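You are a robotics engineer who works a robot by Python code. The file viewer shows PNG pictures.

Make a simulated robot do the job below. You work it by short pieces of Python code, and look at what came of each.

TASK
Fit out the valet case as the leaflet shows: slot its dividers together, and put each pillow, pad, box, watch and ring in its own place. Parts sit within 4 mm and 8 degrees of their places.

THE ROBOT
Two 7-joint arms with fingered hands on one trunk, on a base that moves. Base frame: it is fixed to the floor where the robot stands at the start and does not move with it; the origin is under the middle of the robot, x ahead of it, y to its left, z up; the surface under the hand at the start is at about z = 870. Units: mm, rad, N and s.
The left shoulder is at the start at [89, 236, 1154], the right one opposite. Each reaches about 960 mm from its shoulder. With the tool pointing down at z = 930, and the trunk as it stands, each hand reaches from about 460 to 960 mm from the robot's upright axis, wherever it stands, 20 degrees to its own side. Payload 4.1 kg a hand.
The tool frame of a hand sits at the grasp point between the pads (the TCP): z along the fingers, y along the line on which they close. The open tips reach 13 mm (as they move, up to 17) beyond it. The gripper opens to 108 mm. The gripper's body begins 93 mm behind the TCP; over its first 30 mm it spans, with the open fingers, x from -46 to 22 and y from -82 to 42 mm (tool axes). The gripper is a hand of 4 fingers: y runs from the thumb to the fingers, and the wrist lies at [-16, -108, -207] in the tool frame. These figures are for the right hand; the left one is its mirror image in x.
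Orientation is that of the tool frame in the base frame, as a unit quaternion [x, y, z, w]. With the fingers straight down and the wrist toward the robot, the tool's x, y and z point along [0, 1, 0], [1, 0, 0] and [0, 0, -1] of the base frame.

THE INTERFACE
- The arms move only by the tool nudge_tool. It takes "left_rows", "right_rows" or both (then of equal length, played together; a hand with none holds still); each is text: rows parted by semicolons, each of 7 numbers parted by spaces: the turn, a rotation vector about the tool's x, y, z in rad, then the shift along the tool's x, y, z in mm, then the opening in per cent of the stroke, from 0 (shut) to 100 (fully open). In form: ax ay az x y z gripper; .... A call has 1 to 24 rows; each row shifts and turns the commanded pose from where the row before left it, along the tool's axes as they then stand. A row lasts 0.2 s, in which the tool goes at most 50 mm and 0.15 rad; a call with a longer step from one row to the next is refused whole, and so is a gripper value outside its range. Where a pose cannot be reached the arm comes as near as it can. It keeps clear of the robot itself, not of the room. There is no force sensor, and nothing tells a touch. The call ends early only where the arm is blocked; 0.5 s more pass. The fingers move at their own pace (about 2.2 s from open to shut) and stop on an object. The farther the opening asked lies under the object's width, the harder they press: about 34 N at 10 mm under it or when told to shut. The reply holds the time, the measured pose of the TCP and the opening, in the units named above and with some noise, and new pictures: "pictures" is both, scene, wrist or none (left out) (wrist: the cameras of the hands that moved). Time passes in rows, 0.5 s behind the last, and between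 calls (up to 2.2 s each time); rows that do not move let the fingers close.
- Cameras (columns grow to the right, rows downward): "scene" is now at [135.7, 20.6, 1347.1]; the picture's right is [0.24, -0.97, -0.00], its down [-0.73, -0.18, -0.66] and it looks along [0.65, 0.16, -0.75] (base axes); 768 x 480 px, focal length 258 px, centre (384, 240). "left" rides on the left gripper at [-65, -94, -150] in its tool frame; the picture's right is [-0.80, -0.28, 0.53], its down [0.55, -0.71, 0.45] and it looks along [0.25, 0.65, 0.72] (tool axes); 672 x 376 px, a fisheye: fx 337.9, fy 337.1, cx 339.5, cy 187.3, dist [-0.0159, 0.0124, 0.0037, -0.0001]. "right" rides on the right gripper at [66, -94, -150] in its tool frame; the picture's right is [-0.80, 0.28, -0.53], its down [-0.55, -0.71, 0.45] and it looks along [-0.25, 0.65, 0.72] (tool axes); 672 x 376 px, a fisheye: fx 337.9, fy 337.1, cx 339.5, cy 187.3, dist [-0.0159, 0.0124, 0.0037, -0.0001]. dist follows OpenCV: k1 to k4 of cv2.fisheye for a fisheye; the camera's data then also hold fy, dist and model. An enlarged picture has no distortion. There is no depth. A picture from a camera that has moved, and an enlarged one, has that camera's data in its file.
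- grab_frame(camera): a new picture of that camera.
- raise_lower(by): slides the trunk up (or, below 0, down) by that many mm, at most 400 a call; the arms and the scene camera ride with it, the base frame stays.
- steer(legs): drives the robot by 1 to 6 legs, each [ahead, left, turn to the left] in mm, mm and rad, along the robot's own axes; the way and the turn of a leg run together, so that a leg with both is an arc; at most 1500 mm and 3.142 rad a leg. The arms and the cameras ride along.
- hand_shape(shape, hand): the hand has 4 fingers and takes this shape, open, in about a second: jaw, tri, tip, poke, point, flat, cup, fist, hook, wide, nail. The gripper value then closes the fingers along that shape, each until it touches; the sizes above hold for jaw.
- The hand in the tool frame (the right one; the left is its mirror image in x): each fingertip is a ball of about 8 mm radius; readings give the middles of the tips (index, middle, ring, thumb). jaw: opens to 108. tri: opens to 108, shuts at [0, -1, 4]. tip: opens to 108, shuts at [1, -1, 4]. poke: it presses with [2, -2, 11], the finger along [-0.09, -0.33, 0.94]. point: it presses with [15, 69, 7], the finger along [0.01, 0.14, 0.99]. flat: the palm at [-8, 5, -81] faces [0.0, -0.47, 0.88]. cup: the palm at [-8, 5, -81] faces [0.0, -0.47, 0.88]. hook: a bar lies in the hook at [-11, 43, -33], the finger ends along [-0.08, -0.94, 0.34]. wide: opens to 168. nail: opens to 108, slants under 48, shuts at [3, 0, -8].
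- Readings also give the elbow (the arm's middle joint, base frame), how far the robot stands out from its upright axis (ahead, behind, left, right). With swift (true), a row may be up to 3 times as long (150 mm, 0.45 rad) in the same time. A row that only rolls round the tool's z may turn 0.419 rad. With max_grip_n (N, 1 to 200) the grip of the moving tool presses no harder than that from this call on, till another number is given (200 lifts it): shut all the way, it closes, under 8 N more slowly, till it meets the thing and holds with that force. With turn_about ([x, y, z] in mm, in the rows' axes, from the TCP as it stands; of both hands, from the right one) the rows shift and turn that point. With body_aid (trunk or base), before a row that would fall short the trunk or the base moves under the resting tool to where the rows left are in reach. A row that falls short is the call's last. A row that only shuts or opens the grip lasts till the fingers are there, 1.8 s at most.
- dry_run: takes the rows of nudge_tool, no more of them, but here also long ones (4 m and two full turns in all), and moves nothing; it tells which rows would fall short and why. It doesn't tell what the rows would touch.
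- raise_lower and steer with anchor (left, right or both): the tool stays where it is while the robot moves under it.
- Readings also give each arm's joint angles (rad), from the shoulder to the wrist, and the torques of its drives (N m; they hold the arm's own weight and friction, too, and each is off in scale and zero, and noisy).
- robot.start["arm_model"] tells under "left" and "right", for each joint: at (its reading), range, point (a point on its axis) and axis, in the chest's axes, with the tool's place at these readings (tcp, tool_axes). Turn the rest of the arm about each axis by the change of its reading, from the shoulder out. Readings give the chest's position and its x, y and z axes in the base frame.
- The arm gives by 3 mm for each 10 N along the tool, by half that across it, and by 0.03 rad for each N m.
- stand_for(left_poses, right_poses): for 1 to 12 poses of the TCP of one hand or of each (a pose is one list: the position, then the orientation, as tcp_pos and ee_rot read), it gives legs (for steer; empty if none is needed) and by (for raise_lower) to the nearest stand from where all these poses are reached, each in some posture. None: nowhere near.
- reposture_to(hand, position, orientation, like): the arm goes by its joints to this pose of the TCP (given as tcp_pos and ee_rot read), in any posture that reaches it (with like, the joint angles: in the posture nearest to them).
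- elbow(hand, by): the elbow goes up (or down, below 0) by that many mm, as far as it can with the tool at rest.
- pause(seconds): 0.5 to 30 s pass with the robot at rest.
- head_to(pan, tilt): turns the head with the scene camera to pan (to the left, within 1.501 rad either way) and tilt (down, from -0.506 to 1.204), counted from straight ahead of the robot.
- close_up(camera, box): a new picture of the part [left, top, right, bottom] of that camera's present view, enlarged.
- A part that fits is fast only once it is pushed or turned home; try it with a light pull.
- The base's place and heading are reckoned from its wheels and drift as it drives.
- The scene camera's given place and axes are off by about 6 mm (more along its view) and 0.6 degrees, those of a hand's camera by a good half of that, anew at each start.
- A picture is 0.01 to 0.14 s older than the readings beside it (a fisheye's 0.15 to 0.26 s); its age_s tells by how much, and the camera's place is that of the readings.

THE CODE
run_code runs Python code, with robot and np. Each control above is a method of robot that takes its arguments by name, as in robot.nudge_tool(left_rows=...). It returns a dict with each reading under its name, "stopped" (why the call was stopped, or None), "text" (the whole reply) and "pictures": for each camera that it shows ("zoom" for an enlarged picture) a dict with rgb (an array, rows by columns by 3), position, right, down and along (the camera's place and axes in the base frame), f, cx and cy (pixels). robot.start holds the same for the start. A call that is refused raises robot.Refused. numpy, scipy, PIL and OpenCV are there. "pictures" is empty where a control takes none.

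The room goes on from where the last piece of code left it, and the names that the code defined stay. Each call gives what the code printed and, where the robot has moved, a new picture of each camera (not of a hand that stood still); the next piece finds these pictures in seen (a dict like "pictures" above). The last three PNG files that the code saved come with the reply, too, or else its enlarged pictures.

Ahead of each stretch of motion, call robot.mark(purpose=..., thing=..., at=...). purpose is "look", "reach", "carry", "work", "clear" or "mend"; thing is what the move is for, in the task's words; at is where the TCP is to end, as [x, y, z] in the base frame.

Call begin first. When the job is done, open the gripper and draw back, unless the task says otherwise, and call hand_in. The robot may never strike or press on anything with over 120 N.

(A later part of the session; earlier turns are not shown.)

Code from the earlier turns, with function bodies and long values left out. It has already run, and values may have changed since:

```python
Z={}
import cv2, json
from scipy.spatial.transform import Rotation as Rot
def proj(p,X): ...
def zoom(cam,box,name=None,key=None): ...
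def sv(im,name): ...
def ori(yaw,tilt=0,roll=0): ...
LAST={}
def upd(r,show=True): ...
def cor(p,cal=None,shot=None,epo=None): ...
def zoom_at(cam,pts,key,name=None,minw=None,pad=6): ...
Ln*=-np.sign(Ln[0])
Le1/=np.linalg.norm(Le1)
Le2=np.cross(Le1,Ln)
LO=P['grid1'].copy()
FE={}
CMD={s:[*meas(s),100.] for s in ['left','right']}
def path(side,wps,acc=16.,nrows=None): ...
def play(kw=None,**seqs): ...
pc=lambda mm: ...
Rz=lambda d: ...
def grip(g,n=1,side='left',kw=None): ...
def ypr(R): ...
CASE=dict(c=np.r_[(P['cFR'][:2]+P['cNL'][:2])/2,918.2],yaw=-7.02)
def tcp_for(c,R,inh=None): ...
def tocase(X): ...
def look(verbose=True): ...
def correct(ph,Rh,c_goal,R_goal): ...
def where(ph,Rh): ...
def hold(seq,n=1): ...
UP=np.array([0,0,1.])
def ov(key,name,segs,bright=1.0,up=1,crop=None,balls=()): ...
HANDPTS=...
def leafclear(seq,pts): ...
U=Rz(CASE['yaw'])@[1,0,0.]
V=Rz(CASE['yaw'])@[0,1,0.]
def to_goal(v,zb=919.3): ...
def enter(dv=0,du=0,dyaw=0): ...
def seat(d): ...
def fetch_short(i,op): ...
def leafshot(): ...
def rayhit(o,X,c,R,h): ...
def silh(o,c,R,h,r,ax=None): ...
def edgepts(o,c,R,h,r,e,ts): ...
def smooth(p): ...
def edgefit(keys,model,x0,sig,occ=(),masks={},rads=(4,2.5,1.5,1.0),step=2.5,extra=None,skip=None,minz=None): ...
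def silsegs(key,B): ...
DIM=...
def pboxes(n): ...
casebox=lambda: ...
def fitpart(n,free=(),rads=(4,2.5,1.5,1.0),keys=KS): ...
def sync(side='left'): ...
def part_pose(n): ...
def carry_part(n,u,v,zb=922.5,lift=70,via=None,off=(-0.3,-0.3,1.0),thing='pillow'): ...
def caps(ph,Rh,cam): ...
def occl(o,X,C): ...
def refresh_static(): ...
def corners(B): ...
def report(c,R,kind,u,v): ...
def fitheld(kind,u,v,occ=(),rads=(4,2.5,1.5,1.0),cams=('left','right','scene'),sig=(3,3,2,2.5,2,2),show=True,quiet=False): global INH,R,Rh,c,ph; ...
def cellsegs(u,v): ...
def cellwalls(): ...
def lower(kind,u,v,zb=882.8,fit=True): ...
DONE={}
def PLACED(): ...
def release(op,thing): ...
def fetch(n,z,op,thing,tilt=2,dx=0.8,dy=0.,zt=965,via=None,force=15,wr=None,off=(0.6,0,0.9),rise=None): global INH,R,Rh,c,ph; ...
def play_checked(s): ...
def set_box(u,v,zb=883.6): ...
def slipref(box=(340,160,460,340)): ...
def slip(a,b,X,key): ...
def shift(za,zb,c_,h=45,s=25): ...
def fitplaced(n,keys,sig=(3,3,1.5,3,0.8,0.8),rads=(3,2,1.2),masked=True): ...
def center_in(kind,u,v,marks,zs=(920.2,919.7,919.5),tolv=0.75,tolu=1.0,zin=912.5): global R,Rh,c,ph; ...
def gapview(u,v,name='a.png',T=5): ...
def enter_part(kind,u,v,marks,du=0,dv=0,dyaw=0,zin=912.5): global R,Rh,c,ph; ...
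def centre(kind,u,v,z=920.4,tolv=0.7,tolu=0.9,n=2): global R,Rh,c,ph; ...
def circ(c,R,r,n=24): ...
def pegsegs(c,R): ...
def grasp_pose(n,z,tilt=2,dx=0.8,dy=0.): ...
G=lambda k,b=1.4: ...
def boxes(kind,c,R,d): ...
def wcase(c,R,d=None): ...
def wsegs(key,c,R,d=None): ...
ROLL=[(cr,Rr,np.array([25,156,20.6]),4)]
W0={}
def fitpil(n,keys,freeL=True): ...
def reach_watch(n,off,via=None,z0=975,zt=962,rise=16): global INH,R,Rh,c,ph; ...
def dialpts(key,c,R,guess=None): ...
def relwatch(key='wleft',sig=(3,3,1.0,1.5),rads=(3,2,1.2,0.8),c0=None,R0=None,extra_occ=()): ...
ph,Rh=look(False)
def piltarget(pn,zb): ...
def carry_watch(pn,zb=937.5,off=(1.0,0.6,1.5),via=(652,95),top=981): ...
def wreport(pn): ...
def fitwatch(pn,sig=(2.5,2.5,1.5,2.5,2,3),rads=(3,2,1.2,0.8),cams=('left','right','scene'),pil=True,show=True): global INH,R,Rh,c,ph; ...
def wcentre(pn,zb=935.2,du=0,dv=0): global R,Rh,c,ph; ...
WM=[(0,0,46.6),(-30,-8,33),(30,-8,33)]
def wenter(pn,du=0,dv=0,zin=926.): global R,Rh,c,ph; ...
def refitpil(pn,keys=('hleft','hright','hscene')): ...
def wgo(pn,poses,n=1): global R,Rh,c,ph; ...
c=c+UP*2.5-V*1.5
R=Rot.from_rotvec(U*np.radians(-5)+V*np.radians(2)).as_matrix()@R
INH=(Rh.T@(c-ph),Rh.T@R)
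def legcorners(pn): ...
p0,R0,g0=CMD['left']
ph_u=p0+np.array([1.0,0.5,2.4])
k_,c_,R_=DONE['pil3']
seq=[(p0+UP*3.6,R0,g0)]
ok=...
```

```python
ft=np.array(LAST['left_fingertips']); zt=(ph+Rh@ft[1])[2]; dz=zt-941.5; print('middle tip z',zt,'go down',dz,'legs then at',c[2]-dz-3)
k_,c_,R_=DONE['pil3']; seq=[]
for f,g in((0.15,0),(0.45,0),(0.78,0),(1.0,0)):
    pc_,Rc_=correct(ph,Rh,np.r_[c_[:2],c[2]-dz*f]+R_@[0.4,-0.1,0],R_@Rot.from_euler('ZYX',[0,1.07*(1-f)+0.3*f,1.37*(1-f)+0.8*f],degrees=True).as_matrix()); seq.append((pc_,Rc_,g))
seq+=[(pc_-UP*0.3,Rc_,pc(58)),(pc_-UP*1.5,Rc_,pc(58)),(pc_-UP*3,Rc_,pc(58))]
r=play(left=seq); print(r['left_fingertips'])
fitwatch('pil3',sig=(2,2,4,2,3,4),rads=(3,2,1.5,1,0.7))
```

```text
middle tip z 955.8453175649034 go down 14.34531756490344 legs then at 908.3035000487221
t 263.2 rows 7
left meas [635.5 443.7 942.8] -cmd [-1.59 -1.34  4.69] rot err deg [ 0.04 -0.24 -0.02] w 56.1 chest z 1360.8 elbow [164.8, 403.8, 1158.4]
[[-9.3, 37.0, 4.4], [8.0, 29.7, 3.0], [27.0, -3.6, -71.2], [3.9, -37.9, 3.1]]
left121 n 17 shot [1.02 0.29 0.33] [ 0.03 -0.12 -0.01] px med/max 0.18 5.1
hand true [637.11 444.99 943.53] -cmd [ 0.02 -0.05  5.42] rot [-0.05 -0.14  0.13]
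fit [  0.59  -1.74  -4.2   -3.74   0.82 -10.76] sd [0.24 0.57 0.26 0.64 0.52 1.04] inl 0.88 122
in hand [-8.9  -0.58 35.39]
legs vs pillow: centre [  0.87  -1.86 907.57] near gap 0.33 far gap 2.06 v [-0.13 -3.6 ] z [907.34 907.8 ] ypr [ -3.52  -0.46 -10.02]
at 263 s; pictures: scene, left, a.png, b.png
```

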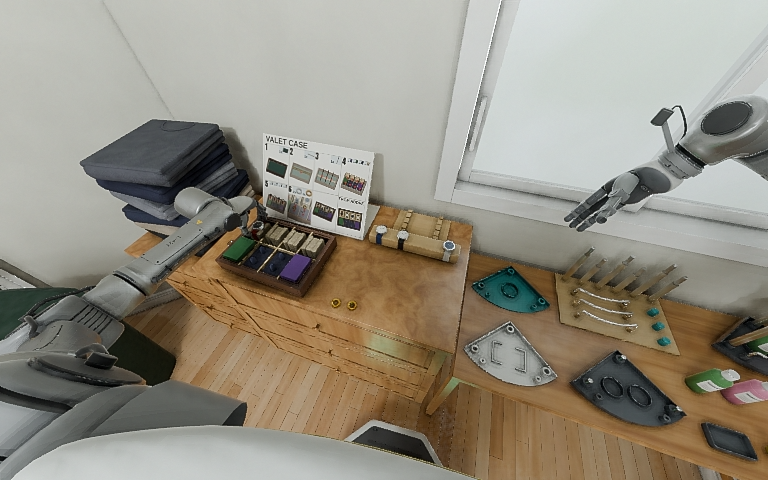

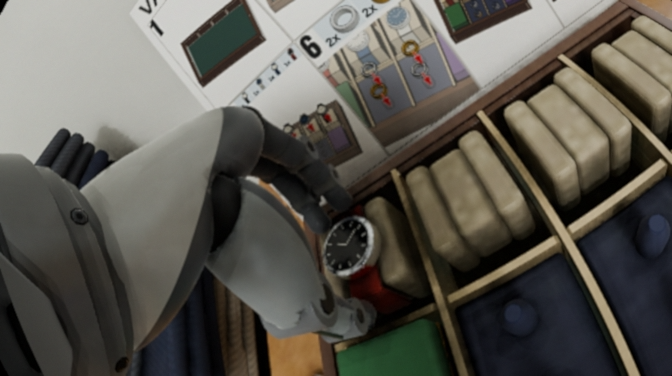

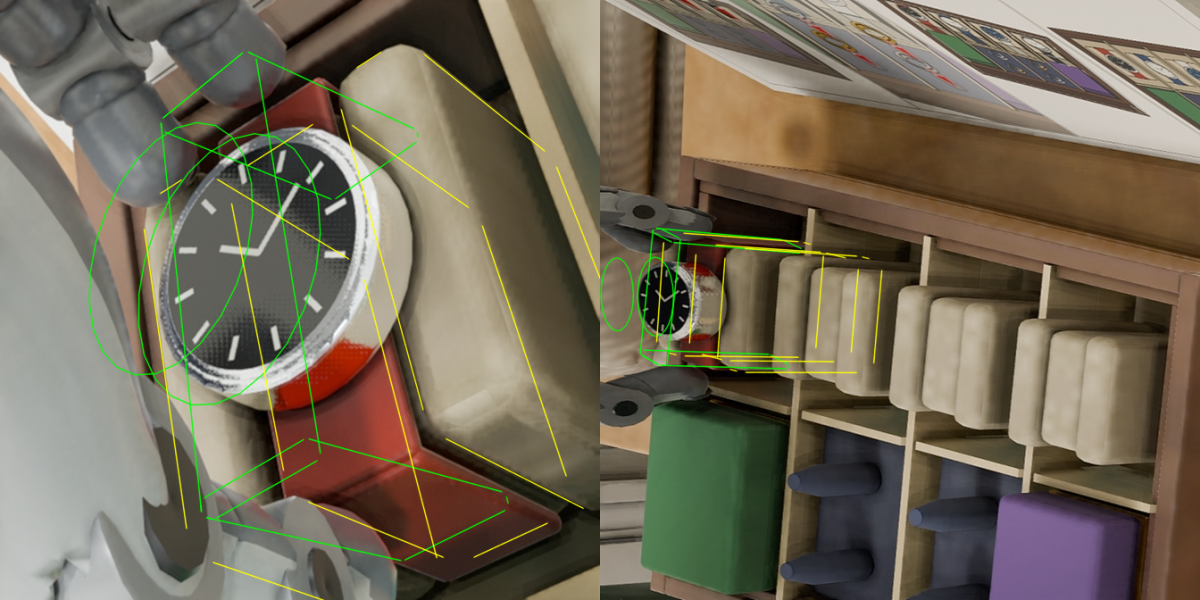

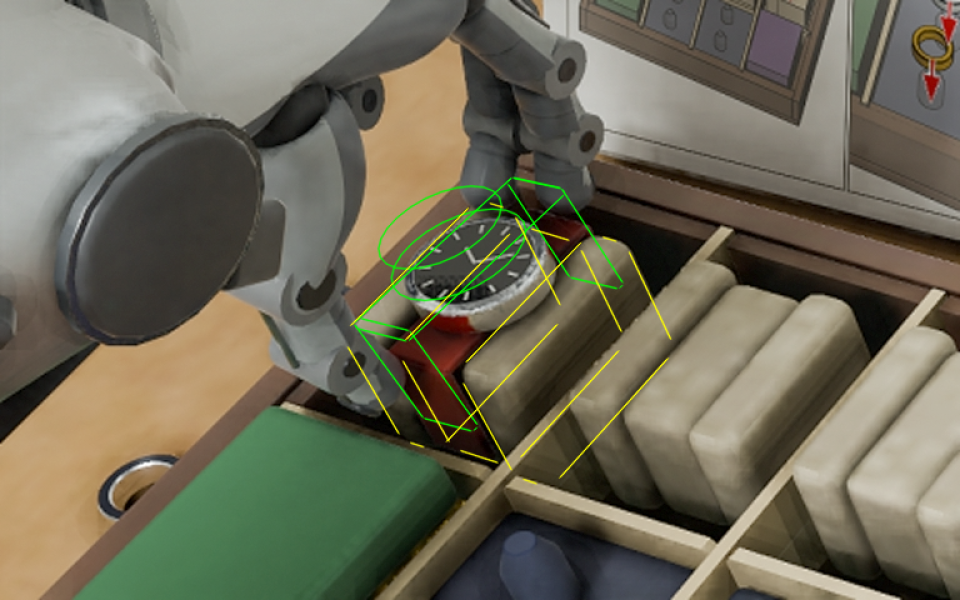

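```python
p0,R0,g0=CMD['left']; Rn=ori(-5,1)
robot.mark(purpose='clear',thing='watch',at=(p0+UP*36).tolist())
s=path('left',[dict(p=p0+UP*4,g=pc(64),v=4,r=0),dict(p=p0+UP*14,g=pc(72),v=8,r=0),dict(p=p0+UP*38-U*6,R=Rn,g=pc(90),v=16)])
print(leafclear(s,np.vstack([HANDPTS+[0,25,0],[[0,72,12]]])))
play(left=s)
r=upd(robot.hand_shape(shape='tip',hand='left')); CMD['left'][2]=100.; print(r['left_fingertips'])
ph,Rh=look(); refresh_static()
k_,c_,R_=DONE['pil3']; DONE['wred']=('watch',np.r_[c_[:2],897.3],R_)
def fitseated(n,pn,cams=('left','right','scene'),show=True):
    k,c0,R0=DONE[n]; ks=[]
    for cam in cams: zoom_at(cam,np.vstack([corners(boxes('watch',c0,R0,DIM['watch'])),corners(wcase(c0,R0))]),'q'+cam,minw={'scene':(64,48),'right':(62,62),'left':(100,100)}[cam],pad=8); ks.append('q'+cam)
    masks={k:(lambda X,o=cor(Z[k])['position'],C=caps(ph,Rh,Z[k]['cam']):occl(o,X,C)) for k in ks}
    pose=lambda x:(c0+x[:3],Rot.from_euler('ZYX',x[3:],degrees=True).as_matrix()@R0)
    occ=cellwalls()+sum([boxes(k,c_,R_,DIM[k]) for m,(k,c_,R_) in DONE.items() if m!=n],[])+wcase(c0,R0)
    x,sd,inl,N=edgefit(ks,lambda x:boxes('watch',*pose(x),DIM['watch']),np.zeros(6),(1,1,1,1.5,1,1),occ,masks,rads=(2,1.2,0.8),step=1.5)
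    c_,R_=pose(x); DONE[n]=('watch',c_,R_); print(n,'case coords',tocase(c_),'ypr',ypr(Rz(CASE['yaw']).T@R_),'sd',sd,'inl %.2f'%inl,N)
    if show: sv(np.hstack([cv2.resize(im,None,fx=480/im.shape[0],fy=480/im.shape[0],interpolation=cv2.INTER_AREA) for im in[ov(k,None,wsegs(k,c_,R_),1.3) for k in ks]]),'a.png')
fitseated('wred','pil3')
```

```text
58.25080850697981
t 264.8 rows 6
left meas [630.  446.9 977. ] -cmd [-1.14  1.13  0.89] rot err deg [0.37 0.01 0.22] w 92.5 chest z 1361.1 elbow [175.7, 425.1, 1196.9]
t 265.7 stopped None L [630.2, 447.0, 976.7] [0.736, 0.677, 0.008, 0.004] w 100.8
[[0.0, 61.0, 3.4], [9.9, -4.2, -45.1], [26.5, -7.8, -60.4], [6.8, -60.5, 2.3]]
left123 n 32 shot [-0.22 -0.02  0.22] [-0.06 -0.04 -0.04] px med/max 0.12 4.4
hand true [631.53 446.56 977.69] -cmd [0.39 0.79 1.58] rot [0.24 0.14 0.27]
wred case coords [ 47.29 106.46 896.57] ypr [-0.13  0.13  0.68] sd [0.43 0.57 0.49 0.64 0.66 0.93] inl 0.81 117
at 270 s; pictures: scene, left, a.png
```

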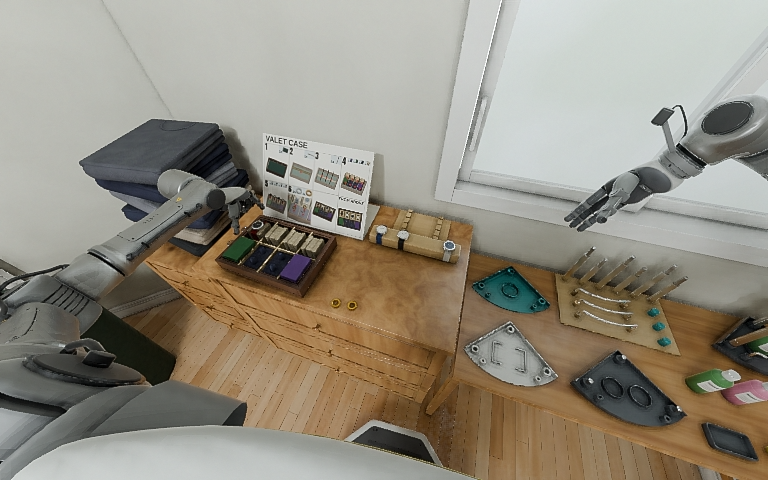

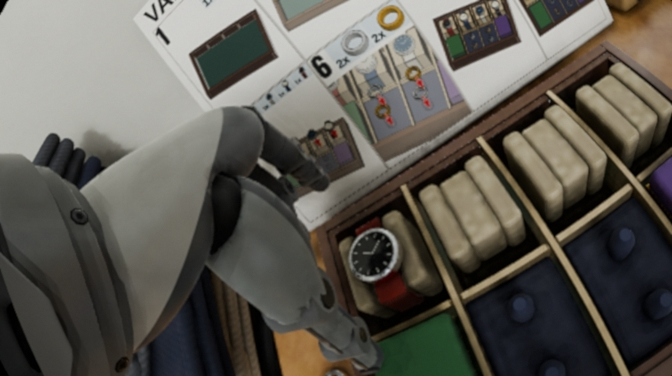

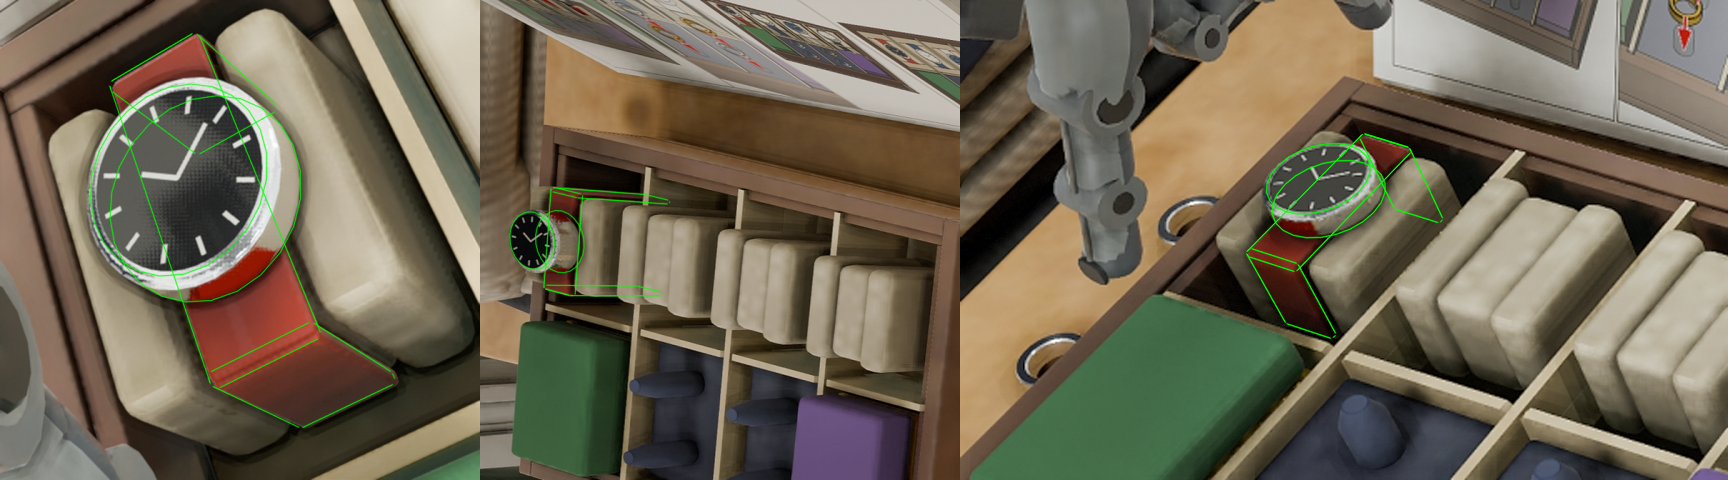

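```python
def reach_watch(n,off,via=None,z0=975,zt=962,rise=16,skiprise=False,dyaw=2.7,dx=1.8):
    global ph,Rh,c,R,INH
    c,R=W0[n]; Rg=R@ori(dyaw,1); g=c+UP*34.6+Rg[:,1]*0.3-Rg[:,0]*dx-np.array(off); p0,R0,g0=CMD['left']
    robot.mark(purpose='reach',thing='watch',at=g.tolist())
    w=[] if skiprise else [dict(p=np.r_[p0[:2],p0[2]+rise],v=12,r=0),dict(p=np.r_[p0[:2],z0],v=28,r=16)]
    if via is not None: w.append(dict(p=np.r_[via,(z0+zt)/2+2],r=70,g=pc(73),R=Rg))
    w+=[dict(p=np.r_[g[:2],zt],R=Rg,g=pc(73),r=22),dict(p=g+UP*20,v=20,r=0),dict(p=g,v=9)]
    s=path('left',w); cl=leafclear(s,np.vstack([HANDPTS+[0,25,0],[[0,60,12]]])); print(len(s),'leaflet',round(cl)); assert cl>6
    play_checked(hold(s)); return seewatch(n)
def seewatch(n,pad=14):
    global ph,Rh,c,R,INH
    c,R=W0[n]; ph,Rh=look(); zoom_at('left',corners(boxes('watch',c,R,DIM['watch'])),'wleft',minw=(60,60),pad=pad)
    c,R=relwatch(rads=(4,3,2,1.2,0.8),extra_occ=ROLL); INH=(Rh.T@(c-ph),Rh.T@R); print('watch in tool',INH[0],ypr(R.T@Rh@ori(0).T))
    ft=np.array(LAST['left_fingertips']); print('tips in watch frame',((ph+ft@Rh.T-c)@R)[[0,3]])
    refresh_static(); zoom_at('right',corners(boxes('watch',c,R,DIM['watch'])),'wright',minw=(60,60),pad=14)
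    sv(np.hstack([cv2.resize(im,None,fx=672/im.shape[0],fy=672/im.shape[0]) for im in(ov('wleft',None,wsegs('wleft',c,R),1.3),ov('wright',None,wsegs('wright',*W0[n]),1.3))]),'a.png')
reach_watch('wblue',(0.6,0.0,1.9),via=(640,70),z0=975,zt=964,skiprise=True)
```

```text
16 leaflet 4
Traceback (most recent call last):
  File "code158", line 17, in <module>
    reach_watch('wblue',(0.6,0.0,1.9),via=(640,70),z0=975,zt=964,skiprise=True)
    ~~~~~~~~~~~^^^^^^^^^^^^^^^^^^^^^^^^^^^^^^^^^^^^^^^^^^^^^^^^^^^^^^^^^^^^^^^^
  File "code158", line 8, in reach_watch
    s=path('left',w); cl=leafclear(s,np.vstack([HANDPTS+[0,25,0],[[0,60,12]]])); print(len(s),'leaflet',round(cl)); assert cl>6
                                                                                                                           ^^^^
AssertionError
at 270 s; pictures: none, as the robot has not moved
```

```python
print(LO,Le1,Le2,Ln)
for a in(-112,312): print([ (LO+Le1*a+Le2*b).round(0) for b in(0,165)])
c,R=W0['wblue']; Rg=R@ori(2.7,1); g=c+UP*34.6-Rg[:,0]*1.8
for pt in np.vstack([HANDPTS+[0,25,0]]): print(pt,(g+Rg@pt).round(0),[round(leafclear([(g+UP*z,Rg,0)],pt[None,:])) for z in(0,25,50)])
print(robot.start['text'][:0]); 
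zoom('right',[0,60,200,230],None,'r1'); ov('r1','a.png',[(LO+Le1*a,LO+Le1*a+Le2*165) for a in(-112,312)]+[(LO+Le1*-112+Le2*165,LO+Le1*312+Le2*165)],1.2)
zoom('scene',[330,130,458,260],None,'s1'); ov('s1','b.png',[(LO+Le1*a,LO+Le1*a+Le2*165) for a in(-112,312)]+[(LO+Le1*-112+Le2*165,LO+Le1*312+Le2*165)],1.0)
zoom_at('scene',[ph+Rh@np.array(p_,float) for p_ in HANDPTS],'s2'); 
cs=[np.array([x,y,z],float) for x in(-25,51) for y in(-70,69) for z in(-140,11)]
ov('s2','c.png',[(ph+Rh@a,ph+Rh@b) for a in cs for b in cs if (a!=b).sum()==1 and tuple(a)<tuple(b)],1.0)
```

```text
[792.46 196.67 993.17] [ 0.07  1.   -0.  ] [ 0.49 -0.03  0.87] [-0.87  0.06  0.49]
[array([785.,  85., 993.]), array([ 866.,   79., 1137.])]
[array([814., 508., 993.]), array([ 895.,  502., 1137.])]
[-25  70 -85] [804.  -0. 998.] [84, 84, 84]
[-25  70 -35] [805.  -0. 948.] [84, 84, 84]
[-25  45  12] [780.   1. 901.] [84, 84, 84]
[-25  -5  10] [730.   3. 902.] [86, 86, 89]
[ -25  -57 -110] [ 676.    5. 1021.] [135, 145, 155]
[ -25 -125 -207] [ 607.    7. 1117.] [229, 241, 252]
[ 51  70 -85] [807.  76. 998.] [8, 8, 11]
[ 51  70 -35] [807.  76. 948.] [8, 8, 8]
[51 45 12] [783.  77. 901.] [8, 8, 8]
[51 -5 10] [733.  79. 902.] [10, 15, 26]
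[  51  -57 -110] [ 679.   81. 1021.] [106, 118, 130]
[  51 -125 -207] [ 610.   83. 1117.] [213, 226, 238]
[ -85  -85 -150] [ 645.  -54. 1061.] [208, 217, 226]
[ -85  -50 -135] [ 681.  -56. 1046.] [183, 190, 198]
at 274 s; pictures: a.png, b.png, c.png
```

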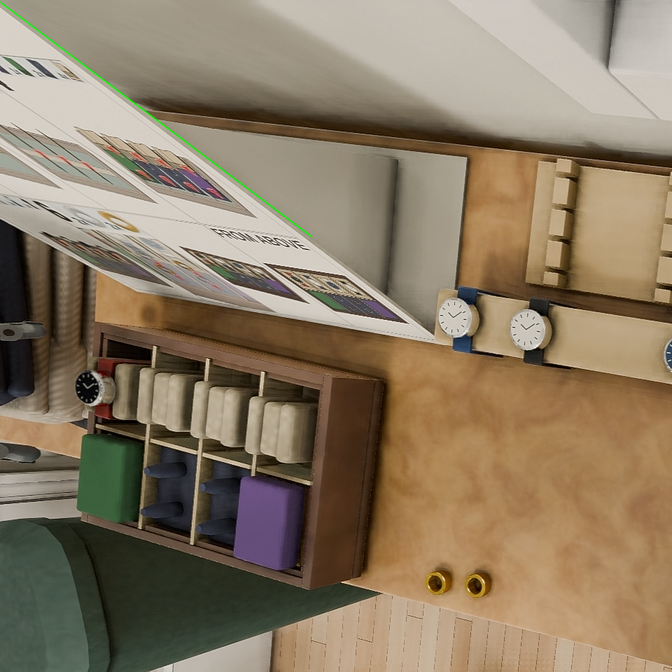

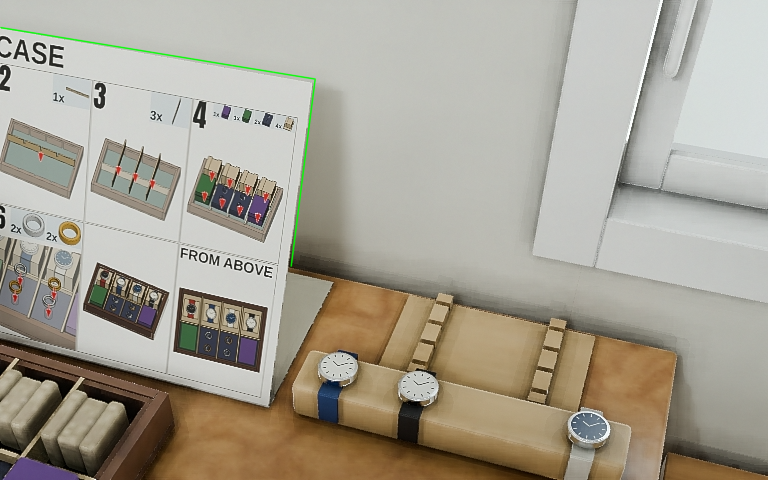

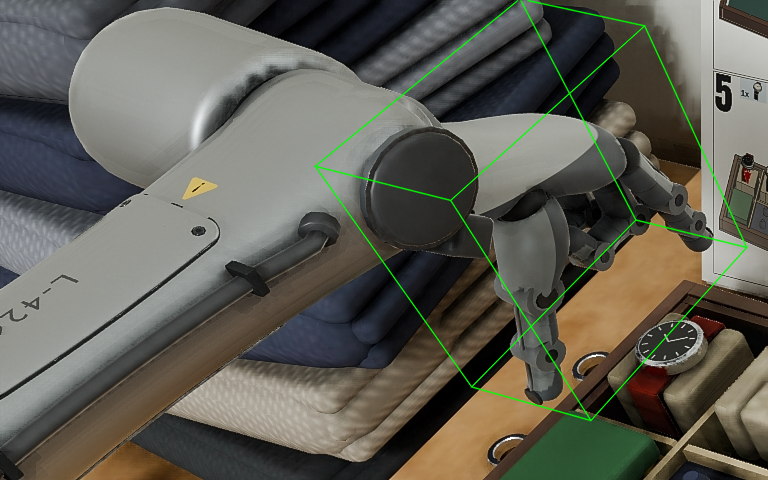

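```python
HANDPTS=np.array([[51,45,-88],[51,-30,-110],[51,-150,-207],[39,48,-45],[39,48,-85],[39,-15,-50],[20,55,-40],[11,70,-35],[-11,70,-35],[11,58,12],[-11,58,12],[-25,48,-85],[-25,-82,-110],[-25,-150,-207],[-85,-110,-150],[-85,-75,-135]],float)
def reach_watch(n,off,via=None,z0=975,zt=962,rise=16,skiprise=False,dyaw=2.7,dx=1.8):
    global ph,Rh,c,R,INH
    c,R=W0[n]; Rg=R@ori(dyaw,1); g=c+UP*34.6+Rg[:,1]*0.3-Rg[:,0]*dx-np.array(off); p0,R0,g0=CMD['left']
    robot.mark(purpose='reach',thing='watch',at=g.tolist())
    w=[] if skiprise else [dict(p=np.r_[p0[:2],p0[2]+rise],v=12,r=0),dict(p=np.r_[p0[:2],z0],v=28,r=16)]
    if via is not None: w.append(dict(p=np.r_[via,(z0+zt)/2+2],r=70,g=pc(73),R=Rg))
    w+=[dict(p=np.r_[g[:2],zt],R=Rg,g=pc(73),r=22),dict(p=g+UP*20,v=20,r=0),dict(p=g,v=9)]
    s=path('left',w); cl=leafclear(s,HANDPTS); print(len(s),'leaflet',round(cl)); assert cl>10
    play_checked(hold(s)); return seewatch(n)
reach_watch('wblue',(0.6,0.0,1.9),via=(645,45),z0=975,zt=964,skiprise=True)
```

```text
17 leaflet 10
t 278.3 rows 18
left meas [736.3  29.2 911.2] -cmd [0.42 1.77 1.07] rot err deg [0.02 0.03 0.06] w 73.0 chest z 1360.9 elbow [323.3, 211.9, 1083.0]
[[0.0, 44.0, 3.9], [10.5, -4.1, -51.0], [27.2, -7.2, -60.1], [4.6, -43.3, 3.6]]
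left124 n 1 shot [ 0.46 -1.22  1.  ] [-0.03 -0.1  -0.08] px med/max 0.04 0.0
hand true [737.13  27.4  912.09] -cmd [ 1.25 -0.03  1.96] rot [-0.07  0.15 -0.05]
rel fit [0.77 0.83 0.   0.02] [0.44 0.34 0.88 0.3 ] 1.0 49
watch in tool [ 2.71 -0.74 34.65] [ 2.63 -0.85 -0.08]
tips in watch frame [[ 44.35  -0.64  31.42]
 [-43.06  -0.04  30.41]]
at 278 s; pictures: scene, left, a.png
```

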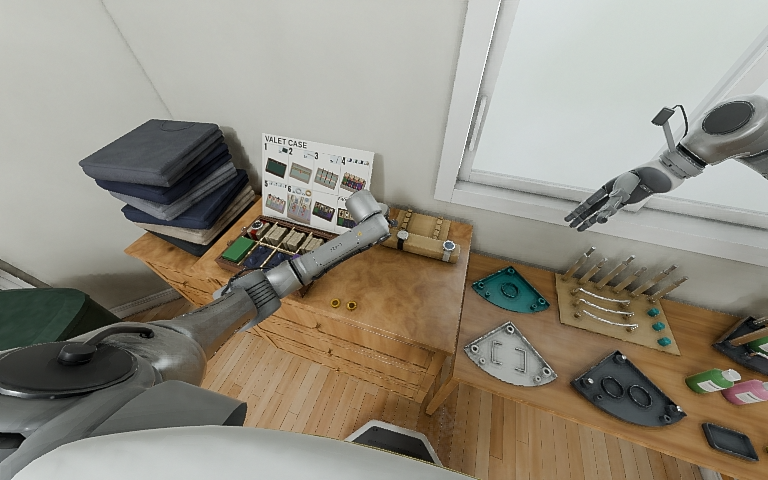

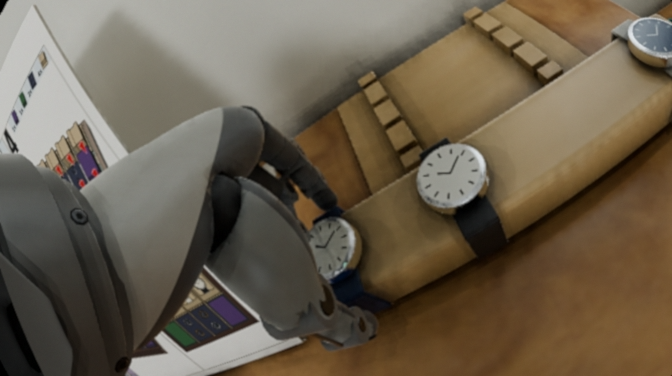

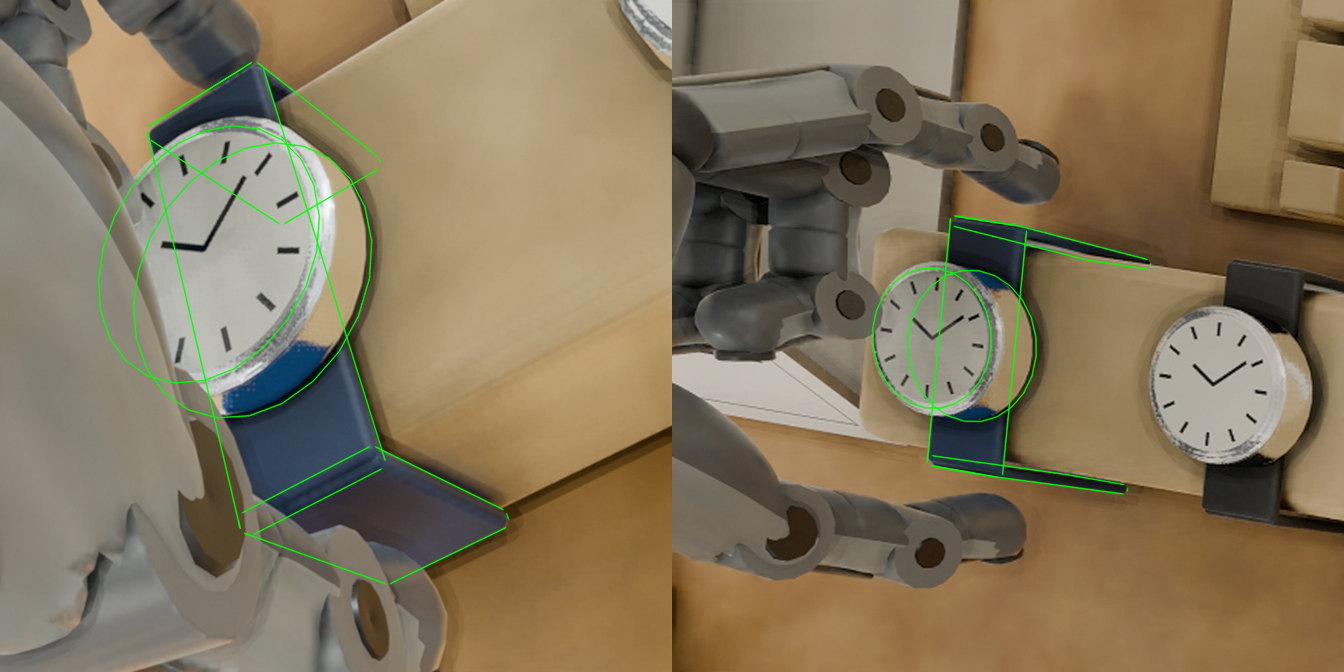

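```python
def carry_watch(pn,zb=937.5,off=(0.9,0.6,2.2),via=(652,95),top=981,roll=5.,dv=0.9):
    cg,Rg=piltarget(pn,zb); pt,Rt=tcp_for(cg+V*dv,Rg@Rot.from_euler('x',roll,degrees=True).as_matrix()); pt=pt-np.array(off); p1,R1,_=CMD['left']
    robot.mark(purpose='carry',thing='watch',at=(pt-UP*(zb-897)).tolist())
    w=[dict(p=p1+[0,0,10],v=7,r=0),dict(p=p1+[0,0,38],v=16,r=0),dict(p=np.r_[p1[:2],top-12],v=28,r=14)]
    if via is not None: w.append(dict(p=np.r_[via,top+2],r=70,v=42))
    w+=[dict(p=np.r_[pt[:2],top+4],R=Rt,v=42,r=12),dict(p=pt,v=8)]
    s=path('left',w,acc=14); cl=leafclear(s,HANDPTS); print(len(s),'leaflet',round(cl)); assert cl>9
    return hold(s)
r=grip(0,1,kw=dict(max_grip_n=10)); print(r['left_fingertips']); assert 52<r['left_grip_width']<63
FE['wblue']['gone']=True
INH=(np.array([INH[0][0],0.3,INH[0][2]]),INH[1])
play_checked(carry_watch('pil2',via=(645,45)))
fitwatch('pil2'); refitpil('pil2'); wreport('pil2'); legcorners('pil2')
```

```text
t 279.8 rows 1
left meas [736.4  29.1 911.4] -cmd [0.52 1.67 1.27] rot err deg [-0.06  0.11  0.06] w 58.4 chest z 1360.9 elbow [323.3, 211.9, 1083.0]
[[0.5, 35.1, 3.4], [11.0, -3.8, -57.5], [27.1, -7.4, -64.9], [3.9, -37.2, 2.9]]
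17 leaflet 12
t 284.7 rows 18
left meas [630.1 365.5 970. ] -cmd [-0.89  1.39  0.47] rot err deg [-0.   -0.04  0.15] w 57.9 chest z 1360.8 elbow [172.6, 407.1, 1166.2]
[[-0.9, 33.9, 3.4], [10.4, -2.7, -63.5], [26.7, -5.3, -71.5], [3.9, -37.2, 2.9]]
left126 n 29 shot [0.38 0.59 0.23] [ 0.04 -0.01  0.07] px med/max 0.1 10.9
hand true [631.2  365.3  971.81] -cmd [0.2  1.19 2.27] rot [-0.09  0.3   0.25]
fit [-1.79 -2.05 -0.52 -0.97 -0.45 -0.06] sd [0.1  0.19 0.18 0.23 0.26 0.48] inl 0.89 298
in hand [ 0.52 -1.37 34.95]
legs vs pillow: centre [ -2.56   6.79 937.01] near gap 3.81 far gap -1.31 v [7.15 6.43] z [936.93 937.09] ypr [-0.72 -0.17  4.87]
pillow moved [-0.27  0.44 -0.86] sd [0.09 0.1  0.21] inl 0.92 279 now [ 49.32  35.51 883.  ]
legs vs pillow: centre [ -2.27   6.31 937.01] near gap 3.52 far gap -1.02 v [6.24 6.38] z [936.93 937.09] ypr [ 0.14 -0.16  4.87]
near [[-30.6, 16.21, 937.78], [-30.55, -3.72, 936.08]] (left, right inner corners)
far [[26.0, 16.34, 937.94], [26.05, -3.59, 936.25]] (left, right inner corners)
at 285 s; pictures: scene, left, a.png, b.png
```

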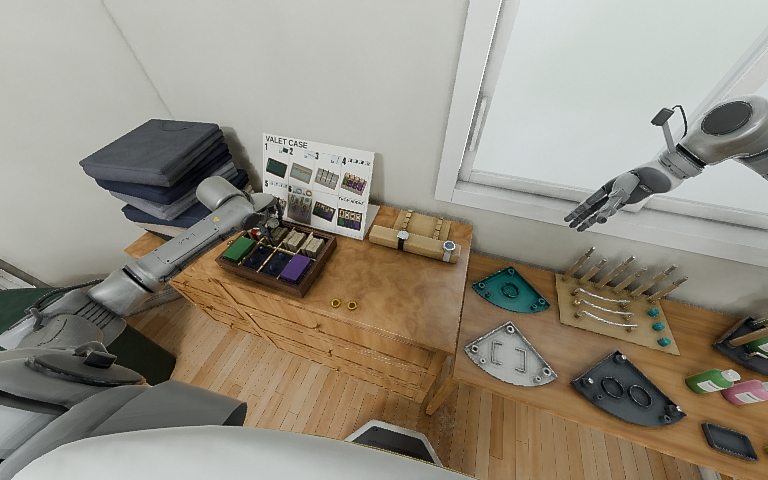

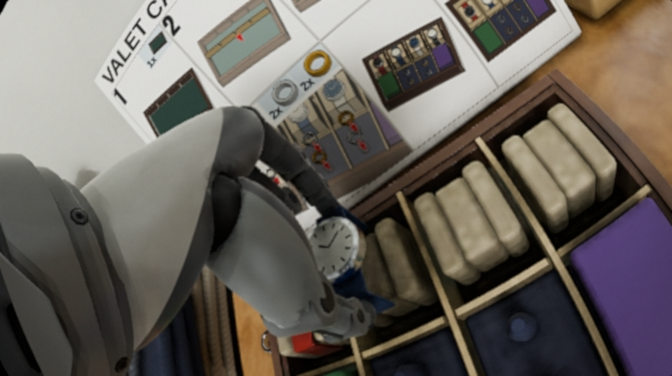

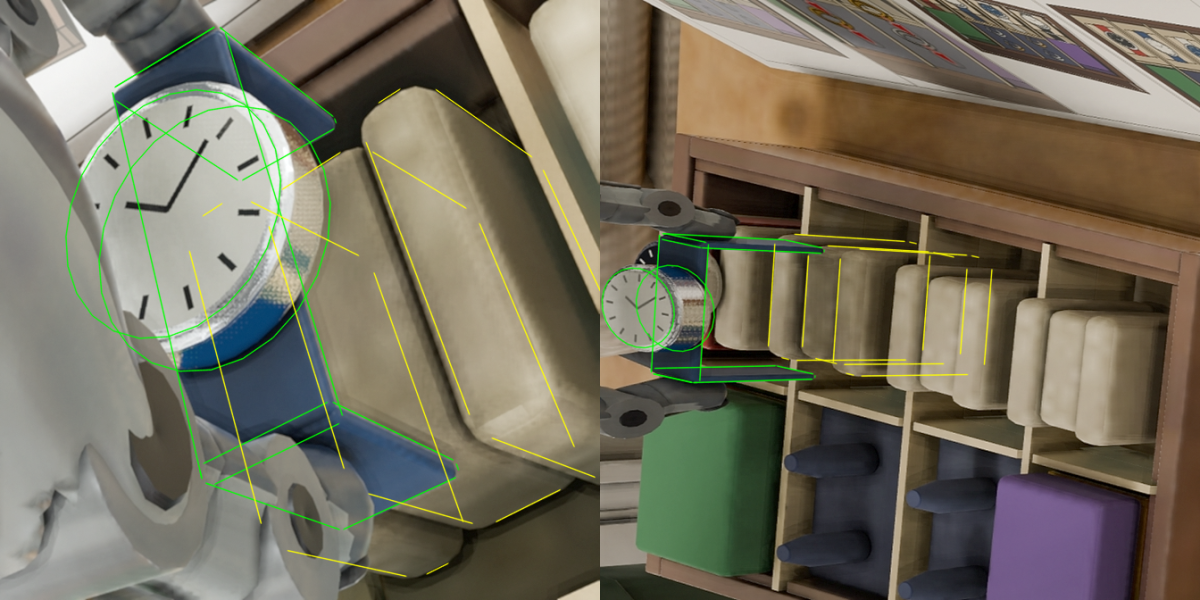

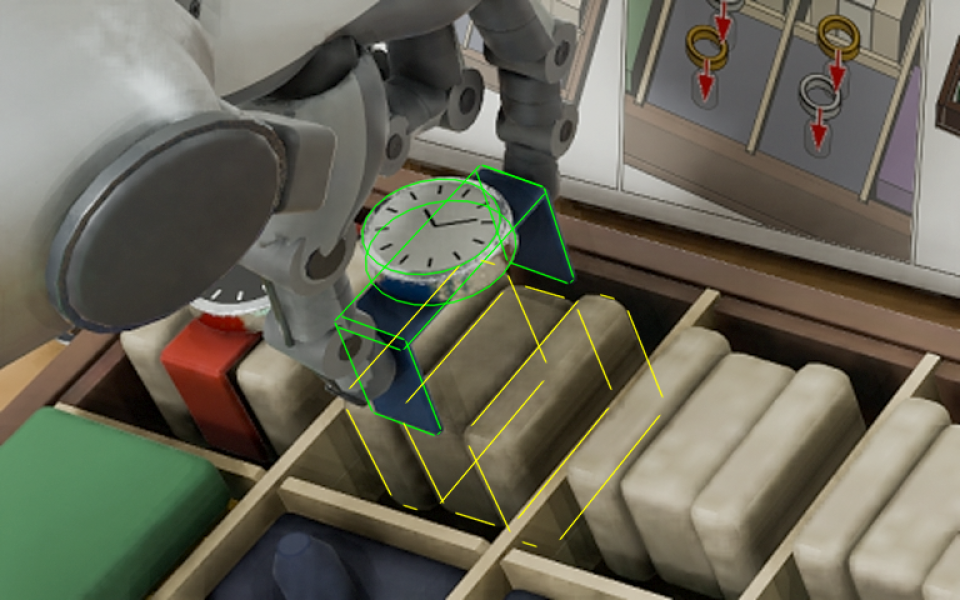

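```python
for n in('pil1','pil2','pil3','pil4'):
    k_,c_,R_=DONE[n]; e=ypr(R_); print(n,e); top=c_+R_@[0,0,45]; DONE[n]=(k_,np.r_[top[:2],883.],Rz(e[0]))
refitpil('pil2'); fitwatch('pil2',sig=(1,1,1,1,1,1.5),rads=(1.5,1,0.7)); refitpil('pil2'); wreport('pil2'); legcorners('pil2')
```

```text
pil1 [-7.52  0.    0.  ]
pil2 [-7.    0.    0.47]
pil3 [-7.13  0.    0.  ]
pil4 [-7.46  0.    0.  ]
pillow moved [-0.04  0.03 -0.06] sd [0.09 0.1  0.2 ] inl 0.92 279 now [ 49.28  35.17 883.  ]
left126 n 29 shot [0.41 0.67 0.28] [ 0.02 -0.    0.08] px med/max 0.09 10.8
hand true [631.23 365.32 971.75] -cmd [0.23 1.2  2.22] rot [-0.1   0.28  0.24]
fit [-0.04 -0.01  0.06 -0.07  0.02  0.01] sd [0.11 0.19 0.18 0.22 0.26 0.47] inl 0.88 287
in hand [ 0.51 -1.4  34.89]
legs vs pillow: centre [ -2.16  -1.04 937.03] near gap 3.41 far gap -0.92 v [-1.1  -0.98] z [936.95 937.11] ypr [ 0.12 -0.16  5.34]
pillow moved [-0.02 -0.02 -0.03] sd [0.09 0.1  0.2 ] inl 0.93 278 now [ 49.26  35.16 883.  ]
legs vs pillow: centre [ -2.15  -1.03 937.03] near gap 3.40 far gap -0.90 v [-1.1  -0.95] z [936.95 937.11] ypr [ 0.16 -0.16  5.34]
near [[-30.48, 8.85, 937.89], [-30.42, -11.06, 936.02]] (left, right inner corners)
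far [[26.12, 9.01, 938.04], [26.18, -10.9, 936.18]] (left, right inner corners)
at 285 s; pictures: a.png, b.png
```

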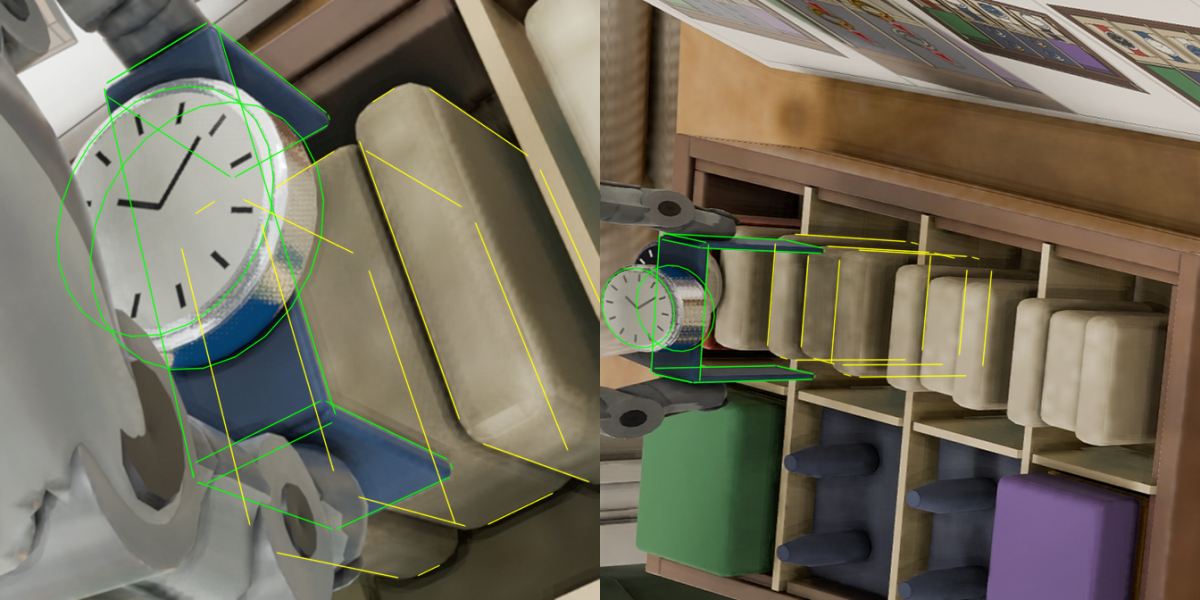

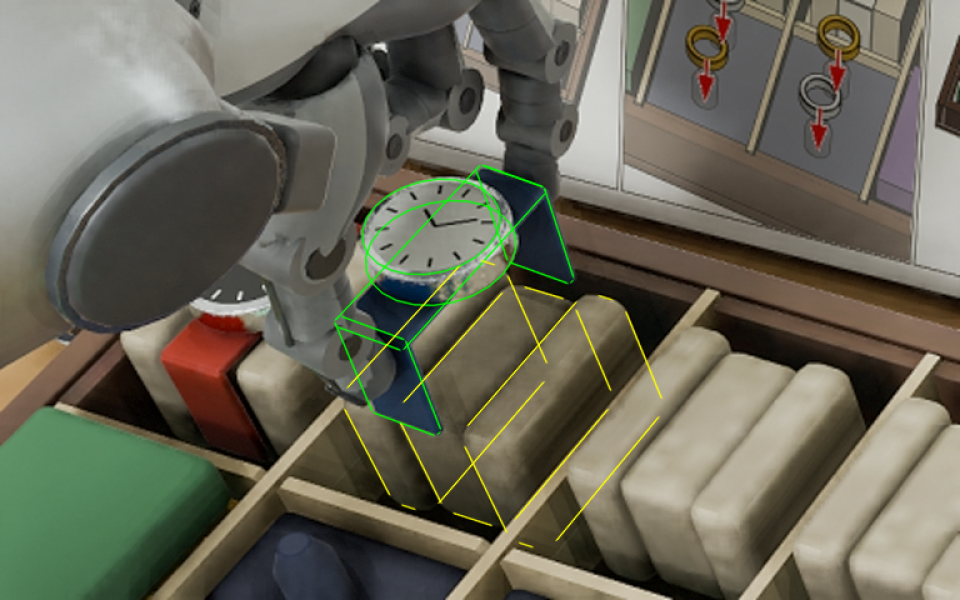

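```python
def wgo(pn,poses,n=1,mean=None,wt=0.6,pic=True):
    """poses: (u,v,z,yaw,pitch,roll) of the leg bottoms in the pillow's frame"""
    global ph,Rh,c,R
    za=zoom('left',[290,160,480,376],None,'za'); uvs=[np.clip(proj(cor(za),c+R@np.array(m,float)),62,608) for m in WM]
    k,c_,R_=DONE[pn]; seq=[]; pe=ph if mean is None else ph*(1-wt)+wt*(CMD['left'][0]+mean)
    for u,v,z,a,b,d in poses:
        pc_,Rc_=correct(pe,Rh,np.r_[c_[:2],z]+R_@[u,v,0],R_@Rot.from_euler('ZYX',[a,b,d],degrees=True).as_matrix()); seq.append((pc_,Rc_,CMD['left'][2]))
    play(left=hold(seq,n))
    ph,Rh=look(); c,R=where(ph,Rh); wreport(pn); zb=zoom('left',[290,160,480,376],None,'zb')
    sh=[shift(za,zb,uv,h=h) for uv,h in zip(uvs,(35,16,16))]; print('slip px',[(int(a),int(b),m) for a,b,m in sh])
    if pic: sv(np.hstack([(255*(z_['rgb']/255.)**0.8).astype(np.uint8) for z_ in(za,zb)]),'b.png')
    return np.hypot(*sh[0][:2])<5 and c[2]<poses[-1][2]+1.6
MOFF=np.array([0.7,0.55,2.1])
wgo('pil2',[(-1.0,0.1,936.4,0,0,5.3),(0,1.0,935.6,0,0,5.3)],mean=MOFF,pic=False); legcorners('pil2')
```

```text
t 285.8 rows 3
left meas [632.  366.6 969.1] -cmd [-1.18  0.34  0.93] rot err deg [ 0.02 -0.2   0.3 ] w 58.4 chest z 1360.8 elbow [177.0, 407.5, 1163.7]
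left127 n 28 shot [-0.   -0.83  0.44] [ 0.   -0.03  0.01] px med/max 0.09 11.2
hand true [633.42 366.99 970.5 ] -cmd [0.24 0.73 2.33] rot [-0.13  0.02  0.3 ]
legs vs pillow: centre [ -0.11   0.88 935.78] near gap 1.35 far gap 1.14 v [0.86 0.91] z [935.65 935.91] ypr [ 0.06 -0.26  5.29]
slip px [(-2, 2, 0.97), (0, 1, 0.99), (-2, 4, 0.98)]
near [[-28.42, 10.81, 936.57], [-28.39, -9.1, 934.73]] (left, right inner corners)
far [[28.18, 10.87, 936.83], [28.21, -9.04, 934.99]] (left, right inner corners)
at 286 s; pictures: scene, 1224_zoom.png, 1225_zoom.png, 1226_zoom.png
```

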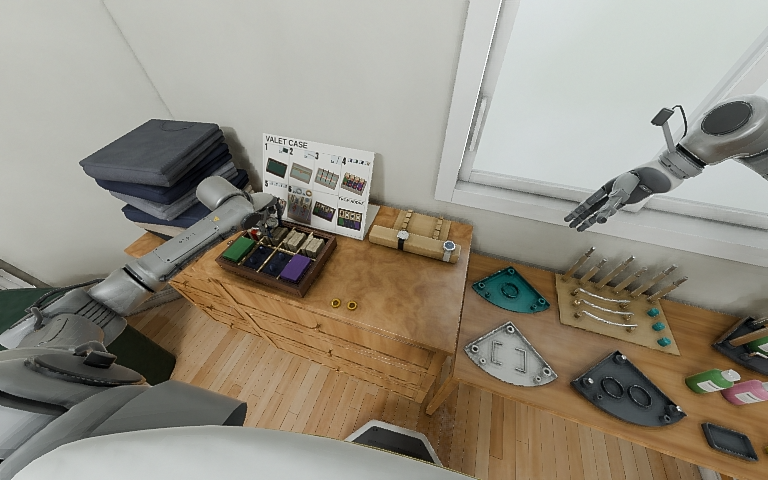

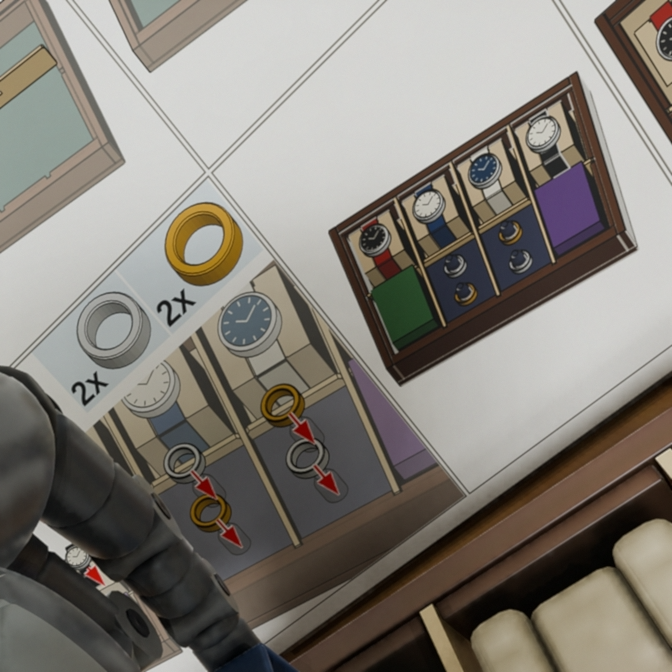

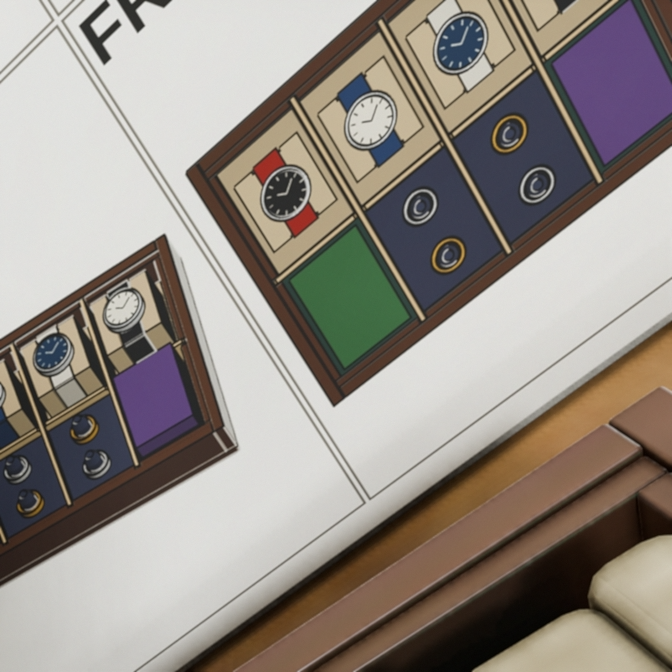

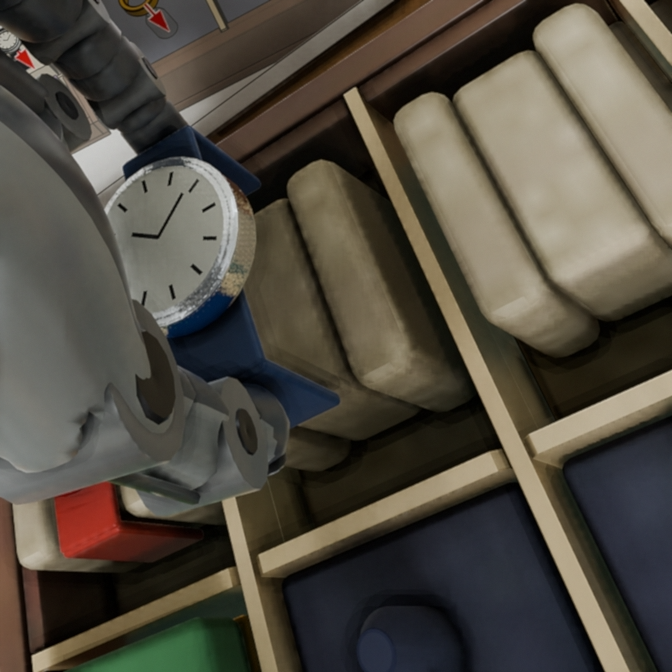

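```python
fitwatch('pil2',sig=(1,1,1,1,1,1.5),rads=(1.5,1,0.7),show=False); refitpil('pil2'); o,e=wreport('pil2')
ok=wgo('pil2',[(0,0.8,934.5,0,0,5.3),(0,0.4,933.6,0,0,5.3),(0,-0.3,932.9,0,0,5.3),(0,-0.4,932.0,0,0,5.2),(0,-0.2,930.7,0,0,4.8),(0,0,928.7,0,0,4.2)],mean=np.array([0.45,0.6,2.2]),wt=0.5); print(ok)
```

```text
left127 n 28 shot [-0.07 -0.82  0.41] [ 0.   -0.04  0.01] px med/max 0.1 10.8
hand true [633.41 367.01 970.53] -cmd [0.22 0.75 2.36] rot [-0.14  0.03  0.29]
fit [-0.2   0.78  0.21  0.92 -0.05  0.14] sd [0.1  0.16 0.17 0.18 0.24 0.36] inl 0.96 279
in hand [ 1.3  -1.65 34.75]
legs vs pillow: centre [ -0.42   1.65 936.02] near gap 1.67 far gap 0.82 v [1.17 2.13] z [935.88 936.16] ypr [ 0.98 -0.29  5.43]
pillow moved [-0.04  0.04 -0.06] sd [0.09 0.1  0.2 ] inl 0.92 288 now [ 49.23  35.2  883.  ]
legs vs pillow: centre [ -0.38   1.61 936.02] near gap 1.63 far gap 0.86 v [1.1  2.12] z [935.88 936.16] ypr [ 1.04 -0.29  5.43]
t 287.7 rows 7
left meas [633.3 366.9 962.6] -cmd [-0.13  1.51  1.59] rot err deg [ 0.27 -0.05 -0.1 ] w 57.8 chest z 1360.8 elbow [177.9, 406.3, 1163.0]
left128 n 28 shot [ 0.25 -1.01 -0.16] [-0.01 -0.06 -0.06] px med/max 0.11 11.1
hand true [634.37 366.76 963.37] -cmd [0.93 1.36 2.36] rot [0.11 0.1  0.04]
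legs vs pillow: centre [  0.46   0.91 928.8 ] near gap 0.79 far gap 1.71 v [1.03 0.78] z [928.84 928.75] ypr [-0.26  0.1   4.44]
slip px [(0, 1, 0.95), (0, 1, 0.95), (-8, -10, 0.91)]
True
at 288 s; pictures: scene, left, b.png
```

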